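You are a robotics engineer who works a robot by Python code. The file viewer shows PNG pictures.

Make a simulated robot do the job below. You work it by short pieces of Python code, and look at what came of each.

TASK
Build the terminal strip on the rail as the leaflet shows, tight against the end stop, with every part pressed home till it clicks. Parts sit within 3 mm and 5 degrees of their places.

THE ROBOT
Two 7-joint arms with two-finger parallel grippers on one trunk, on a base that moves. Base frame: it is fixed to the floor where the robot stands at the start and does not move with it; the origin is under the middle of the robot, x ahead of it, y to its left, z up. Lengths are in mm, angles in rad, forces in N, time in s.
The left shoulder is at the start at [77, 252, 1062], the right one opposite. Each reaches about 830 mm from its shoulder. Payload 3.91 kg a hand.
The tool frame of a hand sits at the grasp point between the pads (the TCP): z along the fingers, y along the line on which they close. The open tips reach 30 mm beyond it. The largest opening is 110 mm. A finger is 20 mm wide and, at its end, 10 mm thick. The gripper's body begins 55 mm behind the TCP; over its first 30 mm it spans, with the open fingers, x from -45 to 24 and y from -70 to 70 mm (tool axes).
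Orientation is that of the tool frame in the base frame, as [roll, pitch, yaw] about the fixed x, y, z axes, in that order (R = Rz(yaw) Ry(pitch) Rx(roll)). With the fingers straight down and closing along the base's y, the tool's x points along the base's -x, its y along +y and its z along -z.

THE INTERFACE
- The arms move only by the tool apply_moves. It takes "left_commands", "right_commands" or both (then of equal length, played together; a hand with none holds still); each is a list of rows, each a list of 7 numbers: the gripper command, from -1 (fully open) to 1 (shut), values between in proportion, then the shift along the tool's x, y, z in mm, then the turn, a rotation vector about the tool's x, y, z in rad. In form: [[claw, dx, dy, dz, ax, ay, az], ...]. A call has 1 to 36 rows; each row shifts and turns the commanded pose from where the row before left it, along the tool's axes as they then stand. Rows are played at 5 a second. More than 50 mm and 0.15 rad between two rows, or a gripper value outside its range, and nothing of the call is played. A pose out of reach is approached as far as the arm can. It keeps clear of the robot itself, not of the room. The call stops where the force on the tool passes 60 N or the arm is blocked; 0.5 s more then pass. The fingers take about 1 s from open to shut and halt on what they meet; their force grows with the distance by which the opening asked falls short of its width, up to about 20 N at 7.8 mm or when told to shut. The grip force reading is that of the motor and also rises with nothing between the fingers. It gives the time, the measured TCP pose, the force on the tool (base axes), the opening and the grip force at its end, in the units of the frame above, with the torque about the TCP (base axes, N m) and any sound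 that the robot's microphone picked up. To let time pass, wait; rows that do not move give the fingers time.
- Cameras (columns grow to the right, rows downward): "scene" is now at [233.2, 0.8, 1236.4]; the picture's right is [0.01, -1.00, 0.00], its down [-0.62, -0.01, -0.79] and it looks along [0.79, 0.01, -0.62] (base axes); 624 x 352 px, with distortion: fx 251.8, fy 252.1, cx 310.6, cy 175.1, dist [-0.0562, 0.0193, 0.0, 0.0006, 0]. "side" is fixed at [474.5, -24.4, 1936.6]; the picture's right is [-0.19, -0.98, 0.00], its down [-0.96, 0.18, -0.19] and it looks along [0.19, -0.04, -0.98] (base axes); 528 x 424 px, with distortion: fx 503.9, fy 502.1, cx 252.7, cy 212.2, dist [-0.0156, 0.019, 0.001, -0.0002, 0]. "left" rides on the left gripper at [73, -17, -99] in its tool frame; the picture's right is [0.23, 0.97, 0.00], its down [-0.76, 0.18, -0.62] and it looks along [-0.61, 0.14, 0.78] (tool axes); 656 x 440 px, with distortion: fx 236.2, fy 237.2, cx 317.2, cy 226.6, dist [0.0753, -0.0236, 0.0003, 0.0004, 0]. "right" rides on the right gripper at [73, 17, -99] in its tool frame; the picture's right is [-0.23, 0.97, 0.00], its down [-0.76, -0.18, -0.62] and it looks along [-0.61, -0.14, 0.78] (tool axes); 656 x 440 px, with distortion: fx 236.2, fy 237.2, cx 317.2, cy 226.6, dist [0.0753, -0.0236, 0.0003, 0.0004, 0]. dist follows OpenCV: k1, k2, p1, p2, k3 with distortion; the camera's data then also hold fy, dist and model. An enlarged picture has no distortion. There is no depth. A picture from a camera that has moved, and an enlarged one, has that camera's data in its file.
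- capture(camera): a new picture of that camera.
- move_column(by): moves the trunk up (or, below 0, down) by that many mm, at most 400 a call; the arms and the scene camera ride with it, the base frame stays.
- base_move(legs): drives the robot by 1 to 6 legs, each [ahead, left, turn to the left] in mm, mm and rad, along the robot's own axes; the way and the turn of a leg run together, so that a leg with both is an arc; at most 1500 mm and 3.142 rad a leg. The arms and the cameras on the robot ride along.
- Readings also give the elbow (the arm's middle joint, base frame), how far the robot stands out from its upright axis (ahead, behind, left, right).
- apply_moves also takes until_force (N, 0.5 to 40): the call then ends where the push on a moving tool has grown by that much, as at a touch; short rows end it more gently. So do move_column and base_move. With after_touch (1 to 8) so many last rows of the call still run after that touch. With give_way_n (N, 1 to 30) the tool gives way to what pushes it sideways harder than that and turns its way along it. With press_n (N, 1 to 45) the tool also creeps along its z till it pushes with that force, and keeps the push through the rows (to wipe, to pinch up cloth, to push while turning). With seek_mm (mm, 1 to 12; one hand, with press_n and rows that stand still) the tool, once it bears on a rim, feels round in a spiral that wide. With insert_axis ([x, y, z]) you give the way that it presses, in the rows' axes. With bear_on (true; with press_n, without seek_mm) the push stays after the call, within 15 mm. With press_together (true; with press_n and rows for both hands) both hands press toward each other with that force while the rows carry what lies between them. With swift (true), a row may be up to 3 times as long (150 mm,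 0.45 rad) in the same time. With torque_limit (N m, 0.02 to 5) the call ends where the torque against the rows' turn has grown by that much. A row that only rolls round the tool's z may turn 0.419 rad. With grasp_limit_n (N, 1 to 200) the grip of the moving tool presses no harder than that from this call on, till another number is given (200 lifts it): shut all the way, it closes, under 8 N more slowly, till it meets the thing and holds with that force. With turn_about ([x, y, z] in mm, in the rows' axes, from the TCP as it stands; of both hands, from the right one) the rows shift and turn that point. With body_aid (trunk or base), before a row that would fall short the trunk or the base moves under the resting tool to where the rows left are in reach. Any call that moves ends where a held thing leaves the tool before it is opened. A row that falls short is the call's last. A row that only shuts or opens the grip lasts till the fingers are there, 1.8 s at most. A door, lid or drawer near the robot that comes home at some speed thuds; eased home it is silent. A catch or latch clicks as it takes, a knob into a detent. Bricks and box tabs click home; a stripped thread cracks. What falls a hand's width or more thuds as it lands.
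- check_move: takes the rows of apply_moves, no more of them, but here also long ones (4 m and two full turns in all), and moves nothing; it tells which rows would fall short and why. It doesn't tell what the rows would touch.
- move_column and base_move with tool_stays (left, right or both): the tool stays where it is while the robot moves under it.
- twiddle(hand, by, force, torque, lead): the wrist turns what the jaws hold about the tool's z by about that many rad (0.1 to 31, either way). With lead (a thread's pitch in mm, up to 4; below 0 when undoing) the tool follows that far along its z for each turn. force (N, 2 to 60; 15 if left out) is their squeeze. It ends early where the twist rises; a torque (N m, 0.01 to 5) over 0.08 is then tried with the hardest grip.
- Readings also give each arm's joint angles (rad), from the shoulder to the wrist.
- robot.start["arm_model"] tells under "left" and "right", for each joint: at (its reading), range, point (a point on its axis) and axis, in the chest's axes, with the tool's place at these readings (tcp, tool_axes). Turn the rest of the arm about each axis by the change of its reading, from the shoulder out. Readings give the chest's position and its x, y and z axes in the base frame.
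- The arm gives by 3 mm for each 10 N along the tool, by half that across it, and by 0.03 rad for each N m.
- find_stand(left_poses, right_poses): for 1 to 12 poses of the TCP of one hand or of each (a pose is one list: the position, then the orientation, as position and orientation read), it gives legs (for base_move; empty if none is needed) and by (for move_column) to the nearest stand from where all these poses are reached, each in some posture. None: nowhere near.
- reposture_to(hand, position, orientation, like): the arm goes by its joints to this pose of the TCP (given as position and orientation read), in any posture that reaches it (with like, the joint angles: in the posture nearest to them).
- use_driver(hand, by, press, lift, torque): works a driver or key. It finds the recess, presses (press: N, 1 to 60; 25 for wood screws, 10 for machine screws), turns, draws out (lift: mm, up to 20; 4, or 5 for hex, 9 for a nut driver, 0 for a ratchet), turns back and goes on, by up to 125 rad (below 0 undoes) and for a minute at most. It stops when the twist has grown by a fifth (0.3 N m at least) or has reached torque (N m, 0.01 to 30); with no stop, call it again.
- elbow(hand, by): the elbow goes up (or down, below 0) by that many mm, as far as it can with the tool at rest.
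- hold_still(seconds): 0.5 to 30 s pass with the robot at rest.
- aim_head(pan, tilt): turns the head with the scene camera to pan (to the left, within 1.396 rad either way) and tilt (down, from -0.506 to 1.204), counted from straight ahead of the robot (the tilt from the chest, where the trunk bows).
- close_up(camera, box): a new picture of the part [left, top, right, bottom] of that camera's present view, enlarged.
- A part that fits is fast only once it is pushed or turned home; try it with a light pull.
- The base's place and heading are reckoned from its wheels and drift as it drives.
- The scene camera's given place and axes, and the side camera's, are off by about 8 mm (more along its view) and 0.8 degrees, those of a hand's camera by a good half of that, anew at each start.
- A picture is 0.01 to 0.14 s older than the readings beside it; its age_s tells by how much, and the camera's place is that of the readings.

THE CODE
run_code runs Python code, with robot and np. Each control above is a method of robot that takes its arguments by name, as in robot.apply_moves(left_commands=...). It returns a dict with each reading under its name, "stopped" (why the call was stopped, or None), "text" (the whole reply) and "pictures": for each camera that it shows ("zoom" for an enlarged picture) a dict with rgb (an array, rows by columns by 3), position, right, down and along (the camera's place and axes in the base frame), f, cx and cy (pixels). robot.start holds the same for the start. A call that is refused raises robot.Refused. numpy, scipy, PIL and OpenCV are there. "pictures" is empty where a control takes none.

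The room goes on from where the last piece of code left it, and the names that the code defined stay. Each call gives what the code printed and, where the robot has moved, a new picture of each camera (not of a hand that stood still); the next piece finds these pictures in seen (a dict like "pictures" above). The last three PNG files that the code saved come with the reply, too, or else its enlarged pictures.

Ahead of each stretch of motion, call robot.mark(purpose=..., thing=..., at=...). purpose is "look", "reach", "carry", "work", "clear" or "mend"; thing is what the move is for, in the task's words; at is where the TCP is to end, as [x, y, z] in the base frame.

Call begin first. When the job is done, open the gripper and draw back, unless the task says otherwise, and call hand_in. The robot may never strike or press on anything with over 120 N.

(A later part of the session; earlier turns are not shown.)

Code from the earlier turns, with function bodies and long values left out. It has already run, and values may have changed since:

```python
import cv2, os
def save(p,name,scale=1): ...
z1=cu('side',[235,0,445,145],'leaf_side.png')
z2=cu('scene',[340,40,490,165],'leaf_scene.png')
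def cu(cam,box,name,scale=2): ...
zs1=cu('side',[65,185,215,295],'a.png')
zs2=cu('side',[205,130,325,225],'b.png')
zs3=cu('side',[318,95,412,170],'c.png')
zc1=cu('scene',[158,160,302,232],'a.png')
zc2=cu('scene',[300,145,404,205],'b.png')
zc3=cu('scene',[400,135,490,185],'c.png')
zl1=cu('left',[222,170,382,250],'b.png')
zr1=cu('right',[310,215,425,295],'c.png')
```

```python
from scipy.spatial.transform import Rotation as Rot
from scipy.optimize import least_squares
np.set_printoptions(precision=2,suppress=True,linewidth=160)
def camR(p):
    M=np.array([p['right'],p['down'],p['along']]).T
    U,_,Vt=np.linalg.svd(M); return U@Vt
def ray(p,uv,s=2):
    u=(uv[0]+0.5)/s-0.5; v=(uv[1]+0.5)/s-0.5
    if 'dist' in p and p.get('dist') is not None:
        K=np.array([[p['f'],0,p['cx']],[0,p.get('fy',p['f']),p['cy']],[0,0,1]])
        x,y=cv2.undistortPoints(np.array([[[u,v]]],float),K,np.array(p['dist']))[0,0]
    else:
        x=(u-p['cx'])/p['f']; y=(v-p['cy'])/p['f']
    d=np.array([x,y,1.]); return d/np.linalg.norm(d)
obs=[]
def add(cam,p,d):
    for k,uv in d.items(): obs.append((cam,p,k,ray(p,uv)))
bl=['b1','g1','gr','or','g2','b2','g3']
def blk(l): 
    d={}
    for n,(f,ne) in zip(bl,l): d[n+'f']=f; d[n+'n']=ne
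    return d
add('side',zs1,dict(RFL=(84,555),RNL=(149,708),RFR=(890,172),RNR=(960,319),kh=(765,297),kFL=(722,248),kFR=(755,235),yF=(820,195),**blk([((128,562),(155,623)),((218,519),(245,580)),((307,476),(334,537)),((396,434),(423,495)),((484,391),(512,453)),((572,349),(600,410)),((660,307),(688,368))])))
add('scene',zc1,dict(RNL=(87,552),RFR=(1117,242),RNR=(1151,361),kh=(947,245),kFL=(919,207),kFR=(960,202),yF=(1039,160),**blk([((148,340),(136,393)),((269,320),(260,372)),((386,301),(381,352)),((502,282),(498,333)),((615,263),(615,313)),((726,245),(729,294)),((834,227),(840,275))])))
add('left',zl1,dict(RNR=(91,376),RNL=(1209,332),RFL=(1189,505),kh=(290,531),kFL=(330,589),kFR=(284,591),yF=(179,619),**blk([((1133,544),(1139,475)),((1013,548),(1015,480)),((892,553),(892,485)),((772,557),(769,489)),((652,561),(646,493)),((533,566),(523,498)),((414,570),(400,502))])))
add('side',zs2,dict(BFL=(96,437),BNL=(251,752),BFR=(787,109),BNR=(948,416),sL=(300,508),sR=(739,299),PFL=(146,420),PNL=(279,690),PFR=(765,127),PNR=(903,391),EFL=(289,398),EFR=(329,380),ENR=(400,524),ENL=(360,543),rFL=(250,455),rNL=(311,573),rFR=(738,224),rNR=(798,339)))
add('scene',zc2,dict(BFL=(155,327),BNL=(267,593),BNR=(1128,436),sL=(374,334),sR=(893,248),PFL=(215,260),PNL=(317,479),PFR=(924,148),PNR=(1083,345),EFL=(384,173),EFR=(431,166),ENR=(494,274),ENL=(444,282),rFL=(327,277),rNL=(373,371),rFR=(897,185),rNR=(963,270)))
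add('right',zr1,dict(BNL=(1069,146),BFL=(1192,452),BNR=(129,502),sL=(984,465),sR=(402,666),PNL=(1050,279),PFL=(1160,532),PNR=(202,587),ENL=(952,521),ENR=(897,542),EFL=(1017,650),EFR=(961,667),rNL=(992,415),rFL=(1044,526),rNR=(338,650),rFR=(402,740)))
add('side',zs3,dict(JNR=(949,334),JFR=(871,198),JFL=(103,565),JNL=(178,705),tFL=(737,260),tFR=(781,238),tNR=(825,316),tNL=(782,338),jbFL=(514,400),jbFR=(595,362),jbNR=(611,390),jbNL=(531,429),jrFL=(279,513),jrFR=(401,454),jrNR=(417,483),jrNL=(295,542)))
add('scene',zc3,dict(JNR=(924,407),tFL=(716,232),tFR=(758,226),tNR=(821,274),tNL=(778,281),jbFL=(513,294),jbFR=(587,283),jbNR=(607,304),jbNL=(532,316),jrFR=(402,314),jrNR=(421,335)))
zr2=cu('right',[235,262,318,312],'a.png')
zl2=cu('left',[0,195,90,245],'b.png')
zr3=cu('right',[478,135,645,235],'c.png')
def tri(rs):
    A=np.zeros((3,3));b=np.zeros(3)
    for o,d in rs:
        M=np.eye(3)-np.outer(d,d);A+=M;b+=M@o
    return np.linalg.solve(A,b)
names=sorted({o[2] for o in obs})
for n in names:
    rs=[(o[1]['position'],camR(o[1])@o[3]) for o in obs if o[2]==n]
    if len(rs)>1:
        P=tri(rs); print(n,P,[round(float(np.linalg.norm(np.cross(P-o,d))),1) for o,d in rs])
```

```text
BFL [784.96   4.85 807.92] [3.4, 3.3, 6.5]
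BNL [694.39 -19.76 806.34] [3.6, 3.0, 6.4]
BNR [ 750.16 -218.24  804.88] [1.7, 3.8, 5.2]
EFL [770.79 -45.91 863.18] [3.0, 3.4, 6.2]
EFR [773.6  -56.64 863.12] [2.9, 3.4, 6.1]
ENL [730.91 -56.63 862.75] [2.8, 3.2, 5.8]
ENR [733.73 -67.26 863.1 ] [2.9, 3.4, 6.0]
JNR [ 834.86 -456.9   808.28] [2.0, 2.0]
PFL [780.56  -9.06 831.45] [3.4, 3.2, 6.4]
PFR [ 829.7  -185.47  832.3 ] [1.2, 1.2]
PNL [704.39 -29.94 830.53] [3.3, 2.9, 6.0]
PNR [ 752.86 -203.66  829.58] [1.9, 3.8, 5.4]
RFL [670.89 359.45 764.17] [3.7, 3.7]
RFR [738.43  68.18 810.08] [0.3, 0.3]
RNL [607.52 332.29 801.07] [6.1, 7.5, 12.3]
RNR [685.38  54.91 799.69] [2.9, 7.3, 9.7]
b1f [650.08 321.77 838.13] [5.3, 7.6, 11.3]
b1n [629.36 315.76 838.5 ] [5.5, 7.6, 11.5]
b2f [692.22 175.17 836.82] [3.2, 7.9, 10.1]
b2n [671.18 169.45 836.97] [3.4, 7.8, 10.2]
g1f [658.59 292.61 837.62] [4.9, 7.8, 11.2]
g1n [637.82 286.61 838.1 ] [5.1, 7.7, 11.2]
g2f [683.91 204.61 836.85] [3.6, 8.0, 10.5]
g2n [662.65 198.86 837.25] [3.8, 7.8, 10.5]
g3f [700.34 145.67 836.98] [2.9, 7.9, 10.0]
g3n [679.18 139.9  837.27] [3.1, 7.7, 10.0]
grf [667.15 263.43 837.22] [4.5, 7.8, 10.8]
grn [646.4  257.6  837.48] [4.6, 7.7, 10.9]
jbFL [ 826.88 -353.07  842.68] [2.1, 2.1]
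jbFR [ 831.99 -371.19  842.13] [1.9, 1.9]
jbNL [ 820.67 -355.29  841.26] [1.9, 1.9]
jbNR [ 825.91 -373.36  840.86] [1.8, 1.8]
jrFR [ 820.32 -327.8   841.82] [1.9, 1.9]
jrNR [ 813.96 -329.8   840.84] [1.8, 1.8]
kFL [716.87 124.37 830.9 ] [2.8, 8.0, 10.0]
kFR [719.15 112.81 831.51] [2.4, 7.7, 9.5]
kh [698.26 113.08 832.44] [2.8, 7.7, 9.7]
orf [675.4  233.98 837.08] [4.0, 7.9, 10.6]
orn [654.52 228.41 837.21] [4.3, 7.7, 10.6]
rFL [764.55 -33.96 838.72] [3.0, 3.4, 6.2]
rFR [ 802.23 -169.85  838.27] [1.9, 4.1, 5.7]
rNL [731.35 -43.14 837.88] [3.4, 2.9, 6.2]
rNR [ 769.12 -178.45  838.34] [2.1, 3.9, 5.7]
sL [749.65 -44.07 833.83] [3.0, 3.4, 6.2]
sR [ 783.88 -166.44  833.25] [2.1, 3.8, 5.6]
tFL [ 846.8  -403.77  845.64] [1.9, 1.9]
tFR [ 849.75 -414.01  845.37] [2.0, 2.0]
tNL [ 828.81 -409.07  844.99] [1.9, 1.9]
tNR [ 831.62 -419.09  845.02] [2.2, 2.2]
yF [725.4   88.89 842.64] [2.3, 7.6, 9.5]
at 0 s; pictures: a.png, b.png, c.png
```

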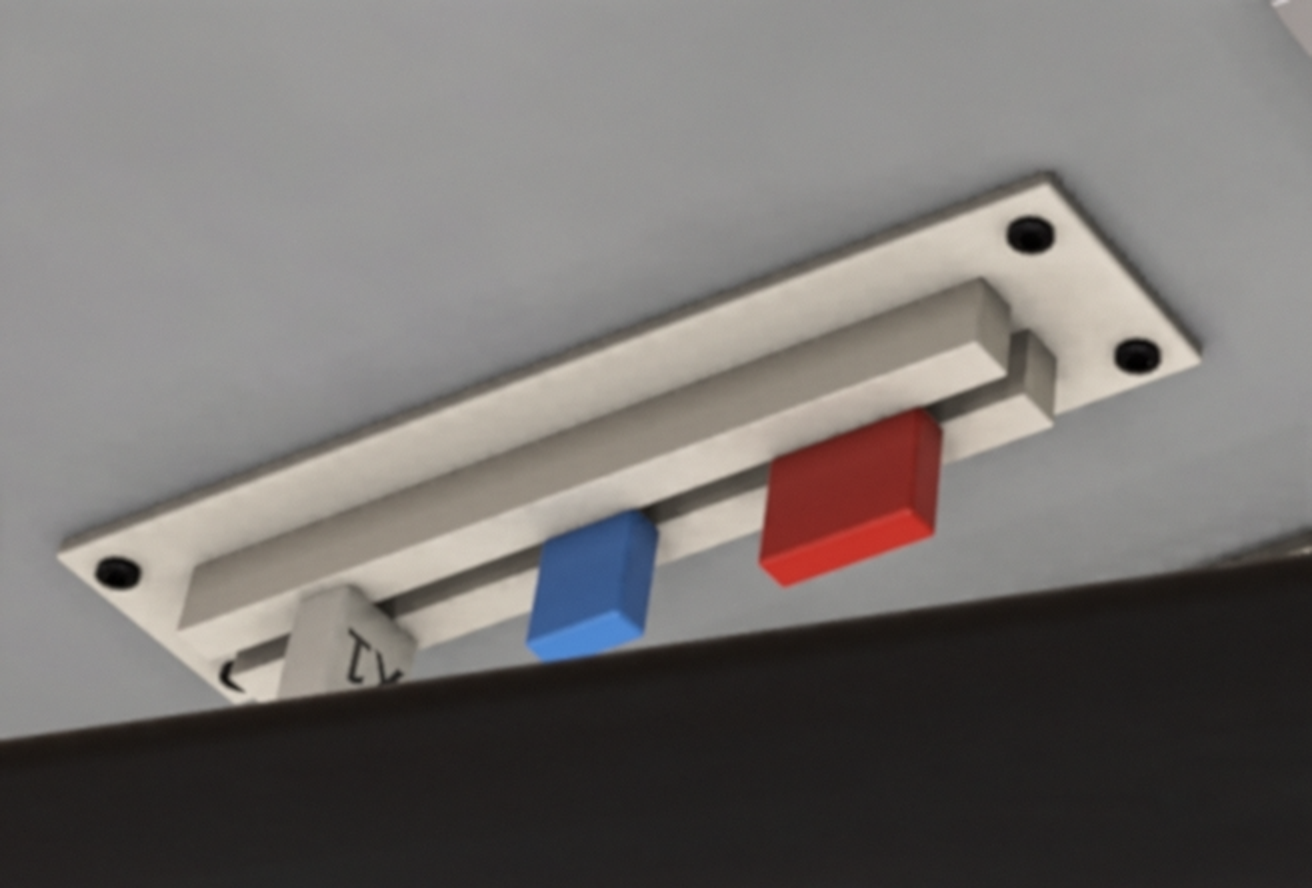

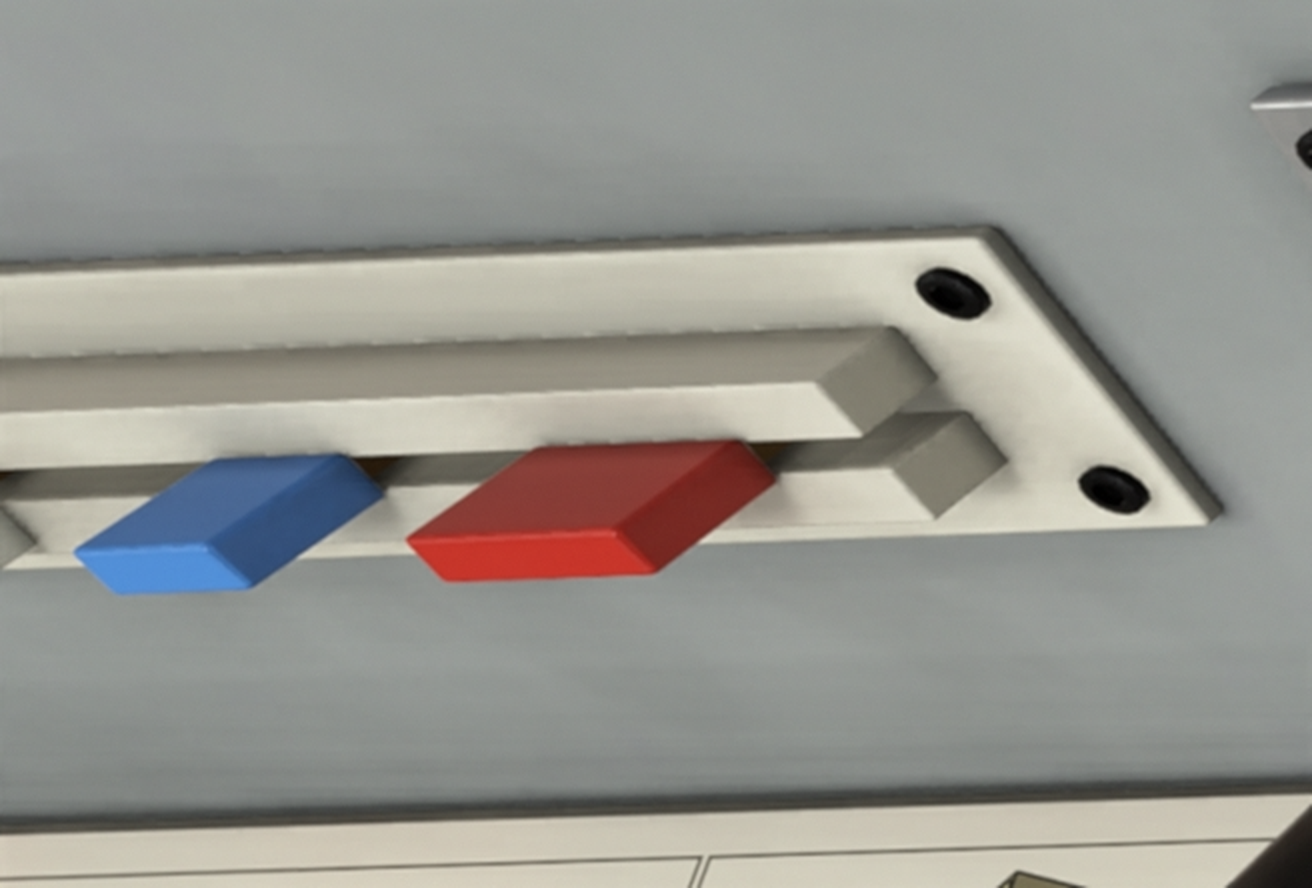

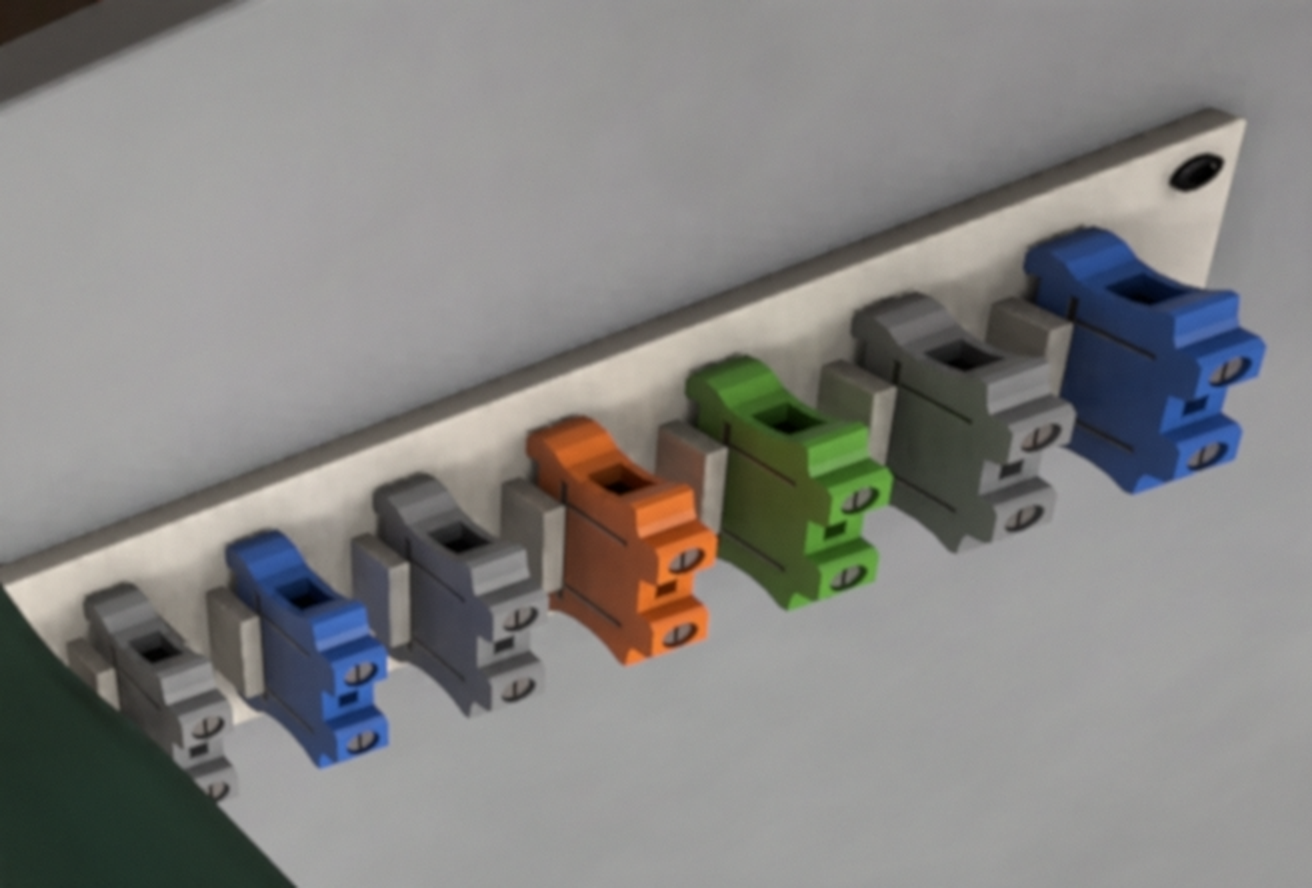

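```python
add('right',zr2,dict(JNL=(1031,235),JFL=(1137,356),JNR=(118,573),jrNL=(911,508),jrFL=(934,533),jrNR=(760,563),jrFR=(784,587),jbNL=(617,611),jbFL=(643,635),jbNR=(527,644)))
add('left',zl2,dict(JNL=(953,293),JFL=(1114,489),jrNL=(617,530),jrFL=(655,573),jrNR=(407,538),jrFR=(446,582),jbNL=(210,543),jbFL=(250,587),jbNR=(74,551),jbFR=(120,594)))
add('right',zr3,dict(RNL=(1196,172),g3f=(214,789),g3n=(206,726),**blk([((1205,454),(1229,369)),((1023,517),(1040,436)),((847,576),(860,497)),((679,633),(686,558)),((517,688),(520,616)),((361,741),(359,671))])))
def BA(obs,extra=None,verbose=True):
    cams=['side','scene','left','right']
    names=[n for n in sorted({o[2] for o in obs}) if sum(o[2]==n for o in obs)>1]
    ob=[o for o in obs if o[2] in names]
    P0=np.array([tri([(o[1]['position'],camR(o[1])@o[3]) for o in ob if o[2]==n]) for n in names])
    ci=np.array([cams.index(o[0]) for o in ob]); pi=np.array([names.index(o[2]) for o in ob])
    Rs=np.array([camR(o[1]) for o in ob]); Os=np.array([o[1]['position'] for o in ob]); Ds=np.array([o[3] for o in ob]); Fs=np.array([o[1]['f'] for o in ob])
    sp=np.array([[5,5,8,.008,.008,.008]]*2+[[2.7,2.7,4,.0045,.0045,.0045]]*2)
    ix=lambda l:[names.index(n) for n in l if n in names]
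    levels=[ix([b+s for b in bl for s in 'fn']),ix(['RFL','RFR','RNL','RNR']),ix(['BFL','BNL','BNR','BFR']),ix(['PFL','PFR','PNL','PNR']),ix(['EFL','EFR','ENL','ENR']),ix(['JNL','JNR','JFL']),ix(['rFL','rFR','rNL','rNR'])]
    def res(x):
        c=x[:24].reshape(4,6); P=x[24:].reshape(-1,3)
        q=np.einsum('nji,nj->ni',Rs,P[pi]-Os)-c[ci,:3]
        q=Rot.from_rotvec(c[ci,3:]).inv().apply(q)
        e=(q[:,:2]/q[:,2:]-Ds[:,:2]/Ds[:,2:])*Fs[:,None]/0.6
        r=[e.ravel(),(c/sp).ravel()]
        for l in levels: r.append((P[l,2]-P[l,2].mean())/0.2)
        return np.concatenate(r)
    s=least_squares(res,np.concatenate([np.zeros(24),P0.ravel()]),loss='soft_l1',x_scale='jac')
    c=s.x[:24].reshape(4,6); P=dict(zip(names,s.x[24:].reshape(-1,3)))
    if verbose:
        print('rms',np.sqrt(np.mean(s.fun[:2*len(ob)]**2)))
        for n,cc in zip(cams,c): print(n,cc[:3],np.degrees(cc[3:]))
    return dict(zip(cams,c)),P
C,P=BA(obs)
for n in P: print(n,P[n])
d=P['g3n']+P['g3f']-P['b1n']-P['b1f']; print(np.degrees(np.arctan2(d[1],d[0])))
d=P['sR']-P['sL']; print(np.degrees(np.arctan2(d[1],d[0])))
zf1=cu('left',[170,140,260,230],'a.png')
zf2=cu('left',[380,180,470,270],'b.png')
zf3=cu('scene',[50,100,220,170],'c.png')
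```

```text
rms 0.5025056138376789
side [-4.03  2.51 -1.1 ] [-0.54 -0.05 -0.13]
scene [-6.23 -0.42 -1.52] [-0.71 -0.14 -0.21]
left [-2.09  4.15  1.31] [-0.4   0.24  0.35]
right [-1.71 -2.92 -0.2 ] [0.14 0.18 0.06]
BFL [774.71   9.93 807.35]
BNL [684.15 -14.83 807.28]
BNR [ 738.39 -211.2   807.26]
EFL [760.59 -40.7  862.91]
EFR [763.31 -51.35 862.89]
ENL [720.88 -51.47 862.92]
ENR [723.84 -61.99 863.  ]
JFL [ 807.53 -260.52  806.57]
JNL [ 774.78 -269.37  806.57]
JNR [ 823.98 -446.68  806.56]
PFL [770.27  -3.97 831.08]
PFR [ 817.73 -176.47  831.06]
PNL [694.34 -24.96 831.08]
PNR [ 741.63 -196.93  831.1 ]
RFL [650.58 347.88 810.12]
RFR [725.71  75.28 810.14]
RNL [598.56 333.5  810.08]
RNR [673.8   61.03 810.13]
b1f [640.14 322.55 847.32]
b1n [619.82 316.88 847.42]
b2f [680.12 178.45 847.37]
b2n [659.61 172.85 847.36]
g1f [648.09 293.77 847.4 ]
g1n [627.88 288.07 847.47]
g2f [672.04 207.28 847.4 ]
g2n [651.51 201.75 847.44]
g3f [687.85 149.77 847.43]
g3n [667.63 143.99 847.41]
grf [656.1  264.97 847.38]
grn [635.74 259.41 847.45]
jbFL [ 816.16 -343.57  840.54]
jbFR [ 821.51 -361.28  840.22]
jbNL [ 809.53 -345.6   840.01]
jbNR [ 814.45 -363.07  840.28]
jrFL [ 801.86 -290.8   840.1 ]
jrFR [ 809.31 -317.9   840.48]
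jrNL [ 795.09 -292.66  839.93]
jrNR [ 802.56 -319.8   840.14]
kFL [704.41 128.97 841.04]
kFR [706.63 117.64 841.71]
kh [686.16 117.9  842.76]
orf [663.96 236.1  847.42]
orn [643.63 230.64 847.4 ]
rFL [754.21 -28.82 838.7 ]
rFR [ 791.04 -163.53  838.72]
rNL [720.81 -38.1  838.63]
rNR [ 758.39 -172.16  838.83]
sL [739.32 -38.9  833.99]
sR [ 772.72 -160.14  834.  ]
tFL [ 836.08 -393.66  843.78]
tFR [ 839.07 -403.86  843.47]
tNL [ 818.12 -398.92  843.45]
tNR [ 820.95 -408.89  843.46]
yF [712.8   94.21 852.44]
-74.55407049749056
-74.60030659990345
at 0 s; pictures: a.png, b.png, c.png
```

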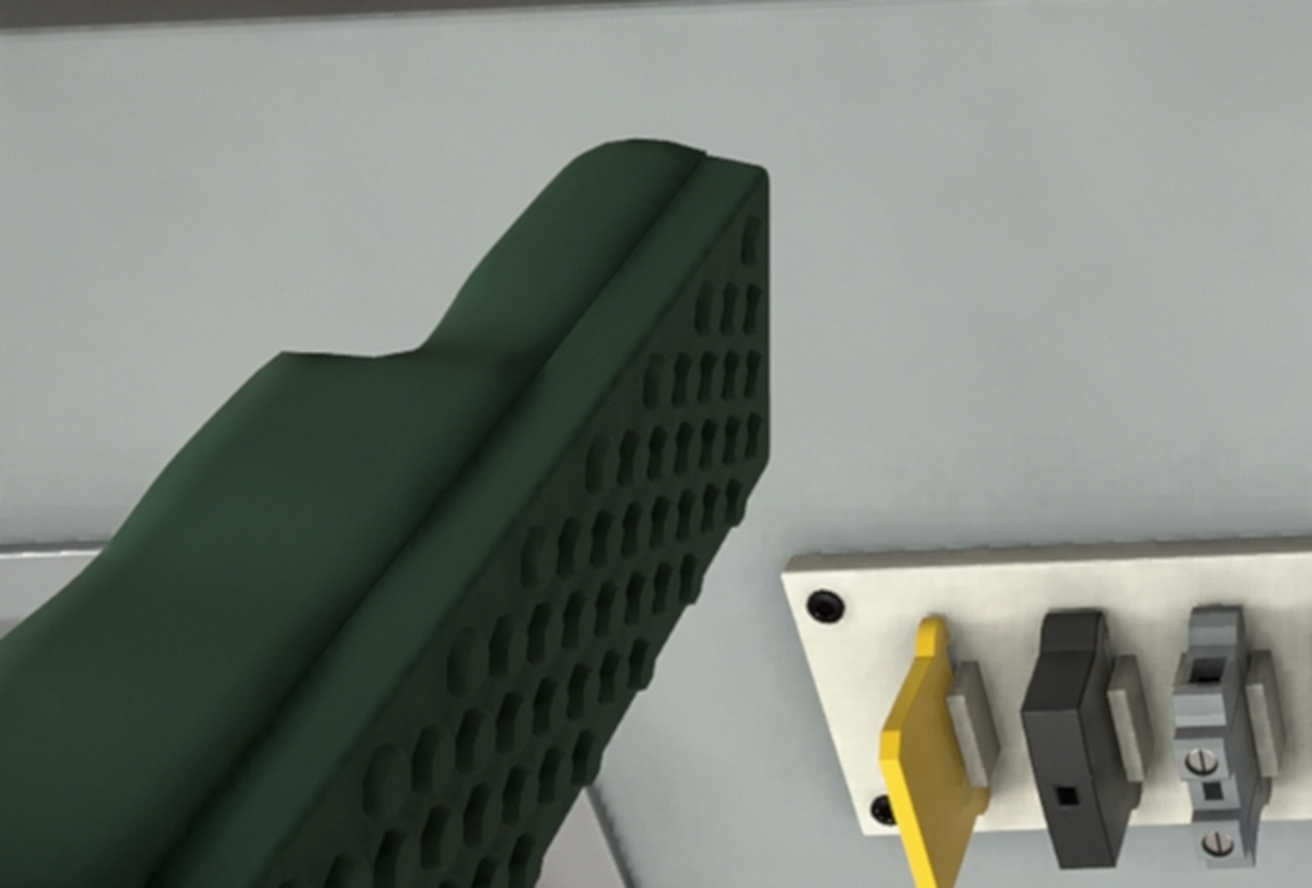

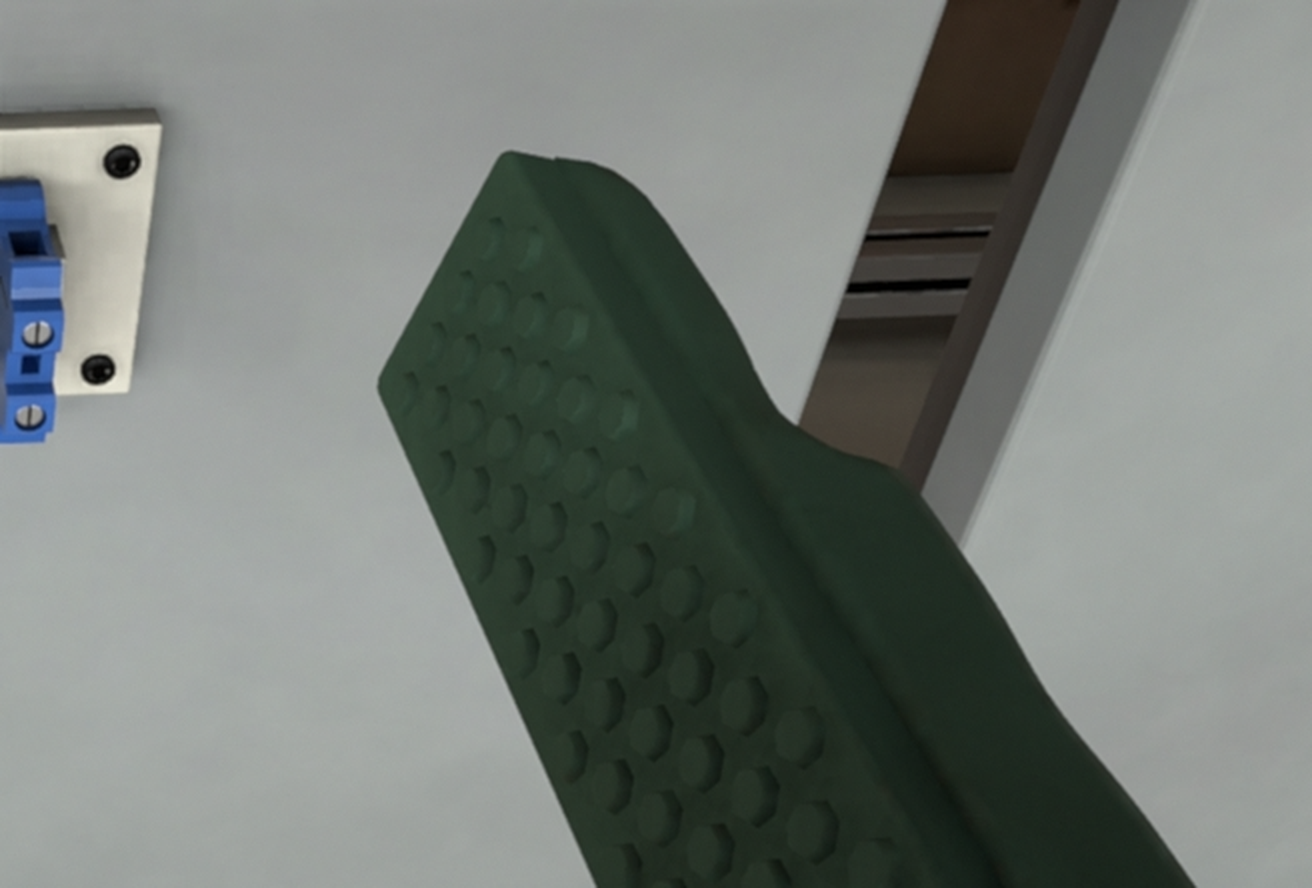

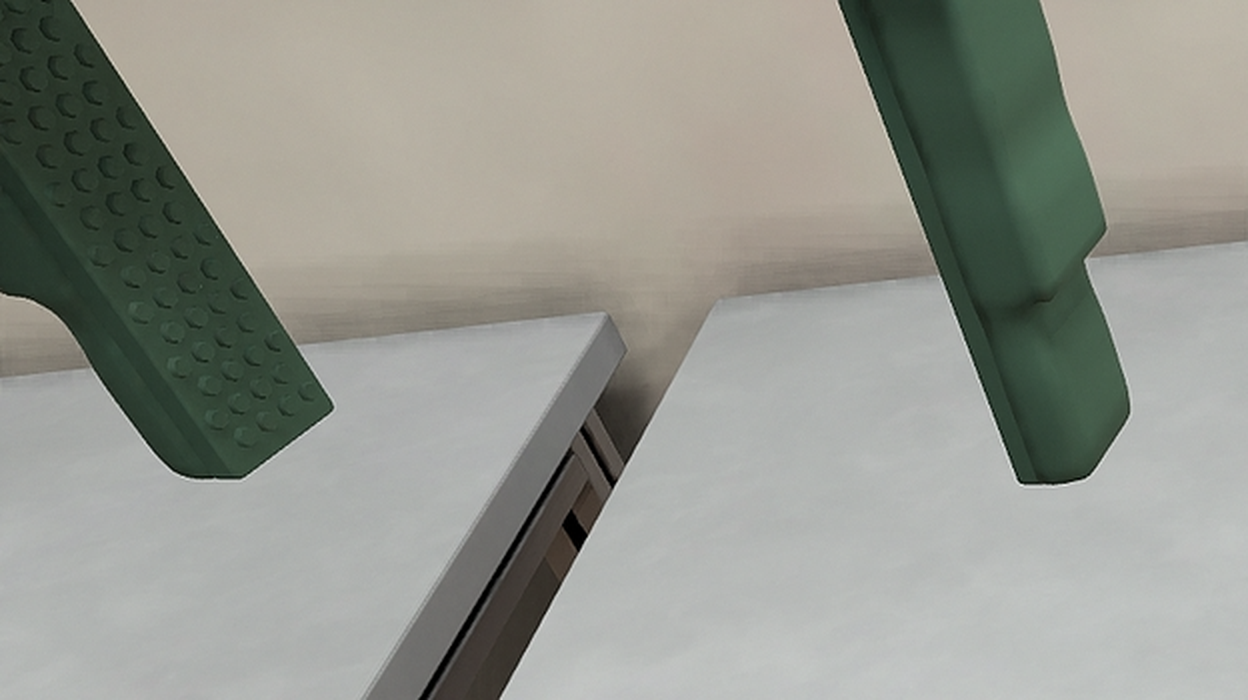

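```python
zf4=cu('right',[180,190,270,280],'a.png')
zf5=cu('right',[385,150,475,240],'b.png')
zf6=cu('scene',[385,140,565,215],'c.png')
```

```text
at 0 s; pictures: a.png, b.png, c.png
```

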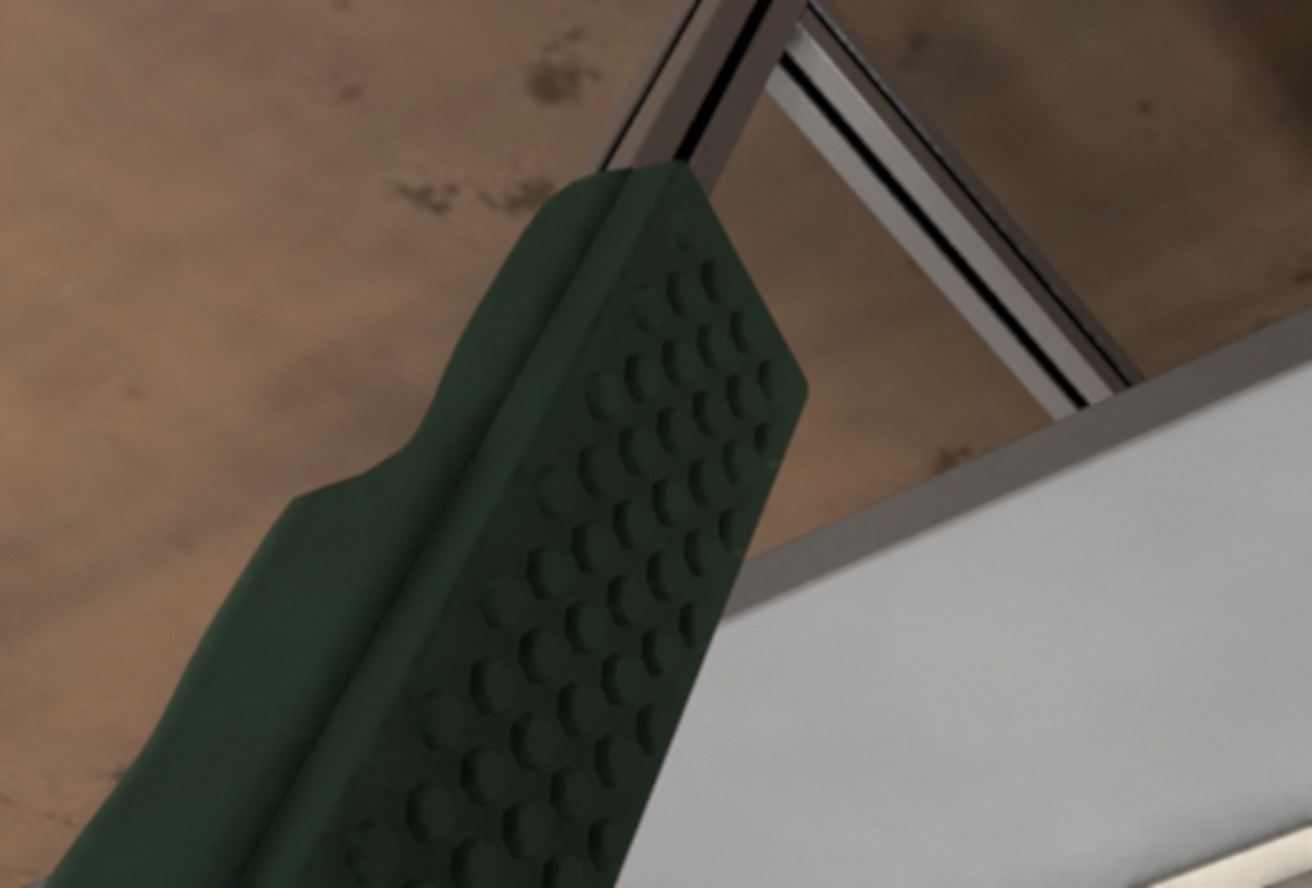

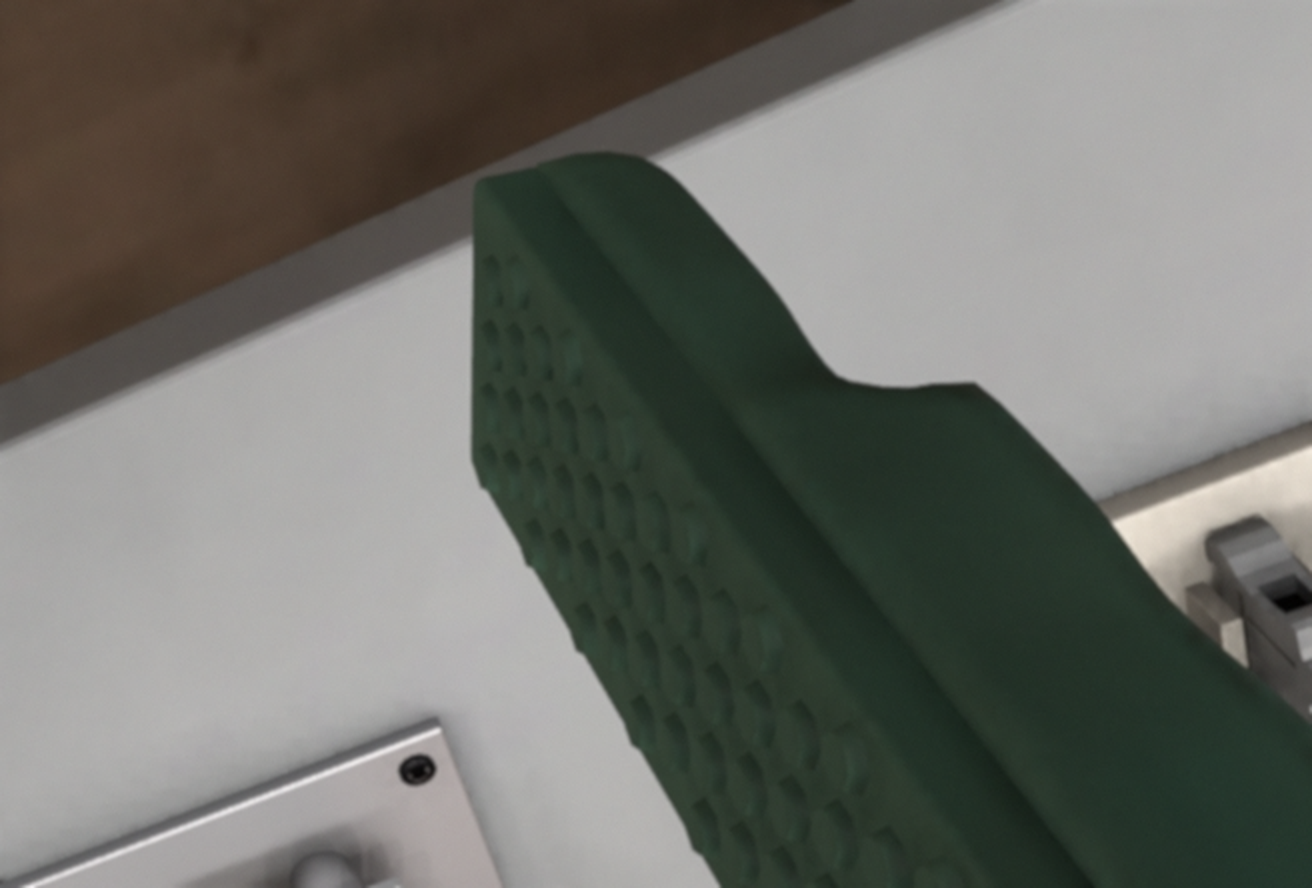

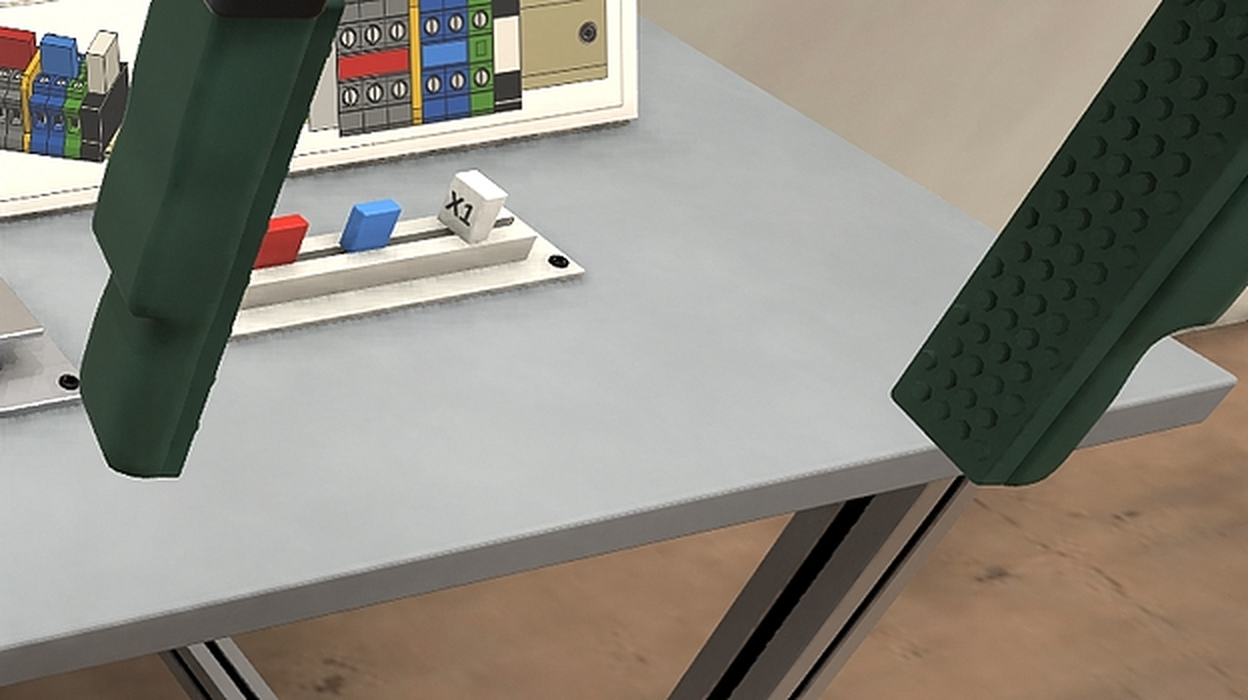

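```python
def pose(r,h): return np.array(r[h+'_position'],float), Rot.from_euler('xyz',r[h+'_orientation']).as_matrix()
S=robot.start
fobs=[] # cam,p,(tcp,R,opening),(sx,sy),ray
def addf(cam,p,h,r,d):
    t,R=pose(r,h)
    for k,uv in d.items(): fobs.append((cam,p,(t,R,r[h+'_opening'],h),k,ray(p,uv)))
addf('left',zf1,'left',S,{(1,-1):(768,168),(-1,-1):(769,463)})
addf('left',zf2,'left',S,{(1,1):(507,149),(-1,1):(377,386)})
addf('scene',zf3,'left',S,{(1,1):(243,478),(-1,1):(335,408),(1,-1):(1019,485)})
addf('right',zf4,'right',S,{(1,-1):(685,159),(-1,-1):(810,389)})
addf('right',zf5,'right',S,{(1,1):(475,180),(-1,1):(471,458)})
addf('scene',zf6,'right',S,{(1,1):(181,477),(1,-1):(975,486),(-1,-1):(890,394)})
def BA(obs,fobs,verbose=True):
    cams=['side','scene','left','right']
    names=[n for n in sorted({o[2] for o in obs}) if sum(o[2]==n for o in obs)>1]
    ob=[o for o in obs if o[2] in names]
    P0=np.array([tri([(o[1]['position'],camR(o[1])@o[3]) for o in ob if o[2]==n]) for n in names])
    al=ob+fobs
    ci=np.array([cams.index(o[0]) for o in al]); pi=np.array([names.index(o[2]) for o in ob])
    Rs=np.array([camR(o[1]) for o in al]); Os=np.array([o[1]['position'] for o in al]); Ds=np.array([o[-1] for o in al]); Fs=np.array([o[1]['f'] for o in al])
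    sg=np.array([0.6]*len(ob)+[1.0]*len(fobs))
    sp=np.array([[5,5,8,.008,.008,.008]]*2+[[2.7,2.7,4,.0045,.0045,.0045]]*2)
    ix=lambda l:[names.index(n) for n in l if n in names]
    levels=[ix([b+s for b in bl for s in 'fn']),ix(['RFL','RFR','RNL','RNR']),ix(['BFL','BNL','BNR','BFR']),ix(['PFL','PFR','PNL','PNR']),ix(['EFL','EFR','ENL','ENR']),ix(['JNL','JNR','JFL']),ix(['rFL','rFR','rNL','rNR'])]
    def res(x):
        c=x[:24].reshape(4,6); g=x[24:28]; dt=x[28:34].reshape(2,3); P=x[34:].reshape(-1,3)
        F=np.array([o[2][0]+dt[int(o[2][3]=='right')]+o[2][1]@np.array([o[3][0]*(10+g[0])+g[3],o[3][1]*(o[2][2]/2+g[1]),30+g[2]]) for o in fobs])
        X=np.vstack([P[pi],F])
        q=np.einsum('nji,nj->ni',Rs,X-Os)-c[ci,:3]
        q=Rot.from_rotvec(c[ci,3:]).inv().apply(q)
        e=(q[:,:2]/q[:,2:]-Ds[:,:2]/Ds[:,2:])*(Fs/sg)[:,None]
        r=[e.ravel(),(c/sp).ravel(),g/np.array([1,1,1,.5]),dt.ravel()/0.7]
        for l in levels: r.append((P[l,2]-P[l,2].mean())/0.2)
        return np.concatenate(r)
    s=least_squares(res,np.concatenate([np.zeros(34),P0.ravel()]),x_scale='jac')
    c=s.x[:24].reshape(4,6); P=dict(zip(names,s.x[34:].reshape(-1,3)))
    if verbose:
        print('rms',np.sqrt(np.mean(s.fun[:2*len(ob)]**2)),s.fun[2*len(ob):2*len(al)],s.x[24:34])
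        for n,cc in zip(cams,c): print(n,cc[:3],np.degrees(cc[3:]))
    return dict(zip(cams,c)),P
C,P=BA(obs,fobs)
d=P['g3n']+P['g3f']-P['b1n']-P['b1f']; ang=np.arctan2(d[1],d[0]); print(np.degrees(ang))
U=np.array([np.cos(ang),np.sin(ang),0]); V=np.array([-U[1],U[0],0]); Z=np.array([0,0,1.])
O=(P['EFR']+P['ENR'])/2; O[2]=0
W=np.array([U,V,Z]).T
print(O,U,V)
for n in P: print(n,P[n],W.T@(P[n]-O))
def camtrue(cam,p):
    R=camR(p); c=C[cam]
    return p['position']+R@c[:3], R@Rot.from_rotvec(c[3:]).as_matrix()
def proj(cam,p,X):
    o,R=camtrue(cam,p); q=(np.asarray(X)-o)@R
    x=q[...,0]/q[...,2]; y=q[...,1]/q[...,2]
    if p.get('dist') is not None:
        k1,k2,p1,p2,k3=p['dist']; r2=x*x+y*y; s=1+k1*r2+k2*r2*r2+k3*r2**3
        x,y=x*s+2*p1*x*y+p2*(r2+2*x*x),y*s+p1*(r2+2*y*y)+2*p2*x*y
    return np.stack([x*p['f']+p['cx'],y*p.get('fy',p['f'])+p['cy']],-1)
def rect(cam,p,o,a,b,ra,rb,s=10,grid=5):
    aa=np.arange(ra[0],ra[1],1/s); bb=np.arange(rb[1],rb[0],-1/s)
    X=o+aa[None,:,None]*a+bb[:,None,None]*b
    uv=proj(cam,p,X).astype(np.float32)
    im=cv2.remap(p['rgb'],uv[...,0],uv[...,1],cv2.INTER_CUBIC).copy()
    ov=im.copy()
    for g in np.arange(np.ceil(ra[0]/grid)*grid,ra[1],grid):
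        x=int(round((g-ra[0])*s)); cv2.line(ov,(x,0),(x,im.shape[0]),(255,0,255),1); cv2.putText(im,str(int(g)),(x+2,12),0,0.4,(255,0,0),1);cv2.putText(ov,str(int(g)),(x+2,12),0,0.4,(255,0,0),1)
    for g in np.arange(np.ceil(rb[0]/grid)*grid,rb[1],grid):
        y=int(round((rb[1]-g)*s)); cv2.line(ov,(0,y),(im.shape[1],y),(255,0,255),1); cv2.putText(im,str(int(g)),(2,y-2),0,0.4,(255,0,0),1);cv2.putText(ov,str(int(g)),(2,y-2),0,0.4,(255,0,0),1)
    return cv2.addWeighted(im,0.7,ov,0.3,0)
c0=(P['orn']+P['orf'])/2; c0[2]=0
save(rect('right',zr3,c0+U*5,V,Z,(-35,35),(795,860),12),'a.png')
```

```text
rms 0.5119323098578095 [-0.05  0.87  0.23 -0.64 -1.08  0.36 -0.15 -0.75 -2.25  0.42 -0.45 -0.16  0.55 -0.38 -0.12 -0.12  0.59 -0.96 -0.41 -0.75  0.1   1.96 -1.13  0.28  1.24 -0.38
 -0.07  0.46] [-0.34  0.88  0.02 -0.14  0.39 -0.21 -0.35 -0.12  0.1   0.34]
side [-5.45  5.71 -2.96] [-0.5   0.05 -0.18]
scene [-6.33  1.52 -4.24] [-0.65 -0.14 -0.21]
left [-1.26  2.97 -0.31] [-0.32  0.22  0.32]
right [-2.25 -4.35 -2.56] [0.16 0.17 0.04]
-74.51418549283004
[741.16 -56.64   0.  ] [ 0.27 -0.96  0.  ] [0.96 0.27 0.  ]
BFL [772.29  10.   807.68] [-55.91  47.79 807.68]
BNL [681.67 -14.79 807.6 ] [-56.21 -46.16 807.6 ]
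BNR [ 736.1  -211.39  807.55] [147.78 -46.19 807.55]
EFL [758.17 -40.64 863.3 ] [-10.87  20.66 863.3 ]
EFR [760.9  -51.31 863.29] [  0.13  20.44 863.29]
ENL [718.43 -51.47 863.3 ] [-11.05 -20.52 863.3 ]
ENR [721.42 -61.97 863.4 ] [ -0.13 -20.44 863.4 ]
JFL [ 805.49 -260.83  806.67] [213.95   7.47 806.67]
JNL [ 772.7  -269.7   806.68] [213.75 -26.49 806.68]
JNR [ 822.17 -447.4   806.65] [398.21 -26.26 806.65]
PFL [767.85  -3.9  831.44] [-43.7   39.8  831.44]
PFR [ 815.53 -176.59  831.41] [135.45  39.64 831.41]
PNL [691.91 -24.93 831.43] [-43.71 -38.99 831.43]
PNR [ 739.33 -197.07  831.43] [134.85 -39.26 831.43]
RFL [647.7  347.75 810.7 ] [-414.67   17.9   810.7 ]
RFR [723.08  75.36 810.72] [-132.03   17.82  810.72]
RNL [595.69 333.45 810.68] [-414.77  -36.03  810.68]
RNR [671.13  61.1  810.7 ] [-132.17  -36.05  810.7 ]
b1f [637.29 322.56 847.88] [-393.16    1.14  847.88]
b1n [616.98 316.89 848.  ] [-393.12  -19.94  848.  ]
b2f [677.37 178.53 847.91] [-243.66    1.32  847.91]
b2n [656.85 172.93 847.91] [-243.75  -19.95  847.91]
g1f [645.27 293.79 847.97] [-363.31    1.16  847.97]
g1n [625.06 288.1  848.04] [-363.22  -19.84  848.04]
g2f [669.27 207.35 847.95] [-273.6     1.21  847.95]
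g2n [648.75 201.82 848.  ] [-273.75  -20.04  848.  ]
g3f [685.07 149.87 847.96] [-213.99    1.09  847.96]
g3n [664.91 144.08 847.96] [-213.79  -19.89  847.96]
grf [653.28 265.01 847.94] [-333.44    1.19  847.94]
grn [632.92 259.45 848.01] [-333.51  -19.92  848.01]
jbFL [ 814.21 -343.96  840.73] [296.4   -6.32 840.73]
jbFR [ 819.59 -361.75  840.35] [314.97  -5.89 840.35]
jbNL [ 807.6  -346.06  840.13] [296.65 -13.25 840.13]
jbNR [ 812.57 -363.57  840.38] [314.85 -13.13 840.38]
jrFL [ 799.86 -291.11  840.26] [241.63  -6.04 840.26]
jrFR [ 807.36 -318.32  840.61] [269.85  -6.07 840.61]
jrNL [ 793.08 -292.98  840.09] [241.62 -13.07 840.09]
jrNR [ 800.59 -320.19  840.28] [269.85 -13.09 840.28]
kFL [701.7  129.06 841.59] [-189.49   11.55  841.59]
kFR [703.98 117.75 842.18] [-177.99   10.73  842.18]
kh [683.48 117.99 843.25] [-183.69   -8.96  843.25]
orf [661.18 236.16 847.98] [-303.53    1.1   847.98]
orn [640.84 230.7  847.96] [-303.69  -19.96  847.96]
rFL [751.81 -28.77 839.04] [-24.02  17.7  839.04]
rFR [ 788.78 -163.61  839.04] [115.8   17.33 839.04]
rNL [718.41 -37.98 838.94] [-24.06 -16.94 838.94]
rNR [ 756.09 -172.21  839.16] [115.37 -16.47 839.16]
sL [736.89 -38.86 834.36] [-18.27   0.63 834.36]
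sR [ 770.45 -160.24  834.3 ] [107.66   0.57 834.3 ]
tFL [ 834.23 -394.24  843.94] [350.19  -0.45 843.94]
tFR [ 837.22 -404.45  843.65] [360.83  -0.29 843.65]
tNL [ 816.24 -399.51  843.59] [350.48 -19.19 843.59]
tNR [ 819.08 -409.51  843.61] [360.86 -19.12 843.61]
yF [710.16  94.33 852.89] [-153.77   10.44  852.89]
at 0 s; pictures: a.png
```

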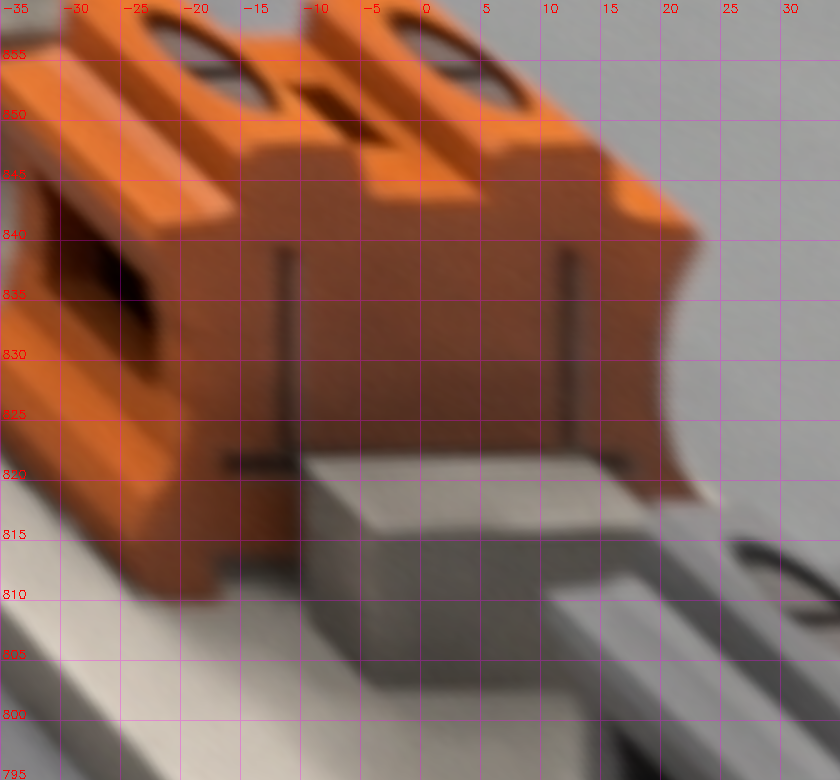

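```python
zA=cu('left',[228,190,300,240],'t.png')
zB=cu('scene',[235,166,295,206],'t.png')
zC=cu('side',[140,195,210,252],'t.png')
zD=cu('left',[295,185,380,240],'t.png')
zE=cu('side',[215,20,330,160],'t.png')
os.remove('t.png')
save(zA,'a.png',2); save(zB,'b.png',2); save(zC,'c.png',2)
def bp(cam,p,uv,z=None,u=None,v=None,s=2):
    o,R=camtrue(cam,p); d=R@ray(p,uv,s)
    ow=W.T@(o-O); dw=W.T@d
    if z is not None: t=(z-ow[2])/dw[2]
    elif u is not None: t=(u-ow[0])/dw[0]
    else: t=(v-ow[1])/dw[1]
    return ow+t*dw
sd=S['pictures']['side']; sc=S['pictures']['scene']
print('table edge',bp('side',sd,(508,134),803,s=1),bp('side',sd,(130,324),803,s=1),bp('scene',sc,(66,285),803,s=1),bp('scene',sc,(563,178),803,s=1))
print('leaflet bottom',bp('side',zs2,(600,123),803),bp('side',sd,(431,70),803,s=1))
def tri2(l):
    rs=[]
    for cam,p,uv,s in l:
        o,R=camtrue(cam,p); rs.append((o,R@ray(p,uv,s)))
    X=tri(rs); return W.T@(X-O),[round(float(np.linalg.norm(np.cross(X-o,d))),2) for o,d in rs]
print('leaflet top-left',tri2([('side',z1,(19,109),1),('scene',z2,(134,45),1)]))
print('robot',W.T@(np.zeros(3)-O))
print('base front', bp('side',sd,(237,413),250,s=1), bp('side',sd,(300,402),250,s=1))
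```

```text
table edge [ 613.59 -156.64  803.  ] [-367.22 -166.32  803.  ] [-575.87 -151.1   803.  ] [ 625.72 -147.45  803.  ]
leaflet bottom [102.52  67.68 803.  ] [531.24  66.09 803.  ]
leaflet top-left (array([  99.8 ,  212.98, 1068.9 ]), [1.07, 1.07])
robot [-252.47 -699.13    0.  ]
base front [-298.88 -528.59  250.  ] [-104.22 -587.26  250.  ]
at 0 s; pictures: a.png, b.png, c.png
```

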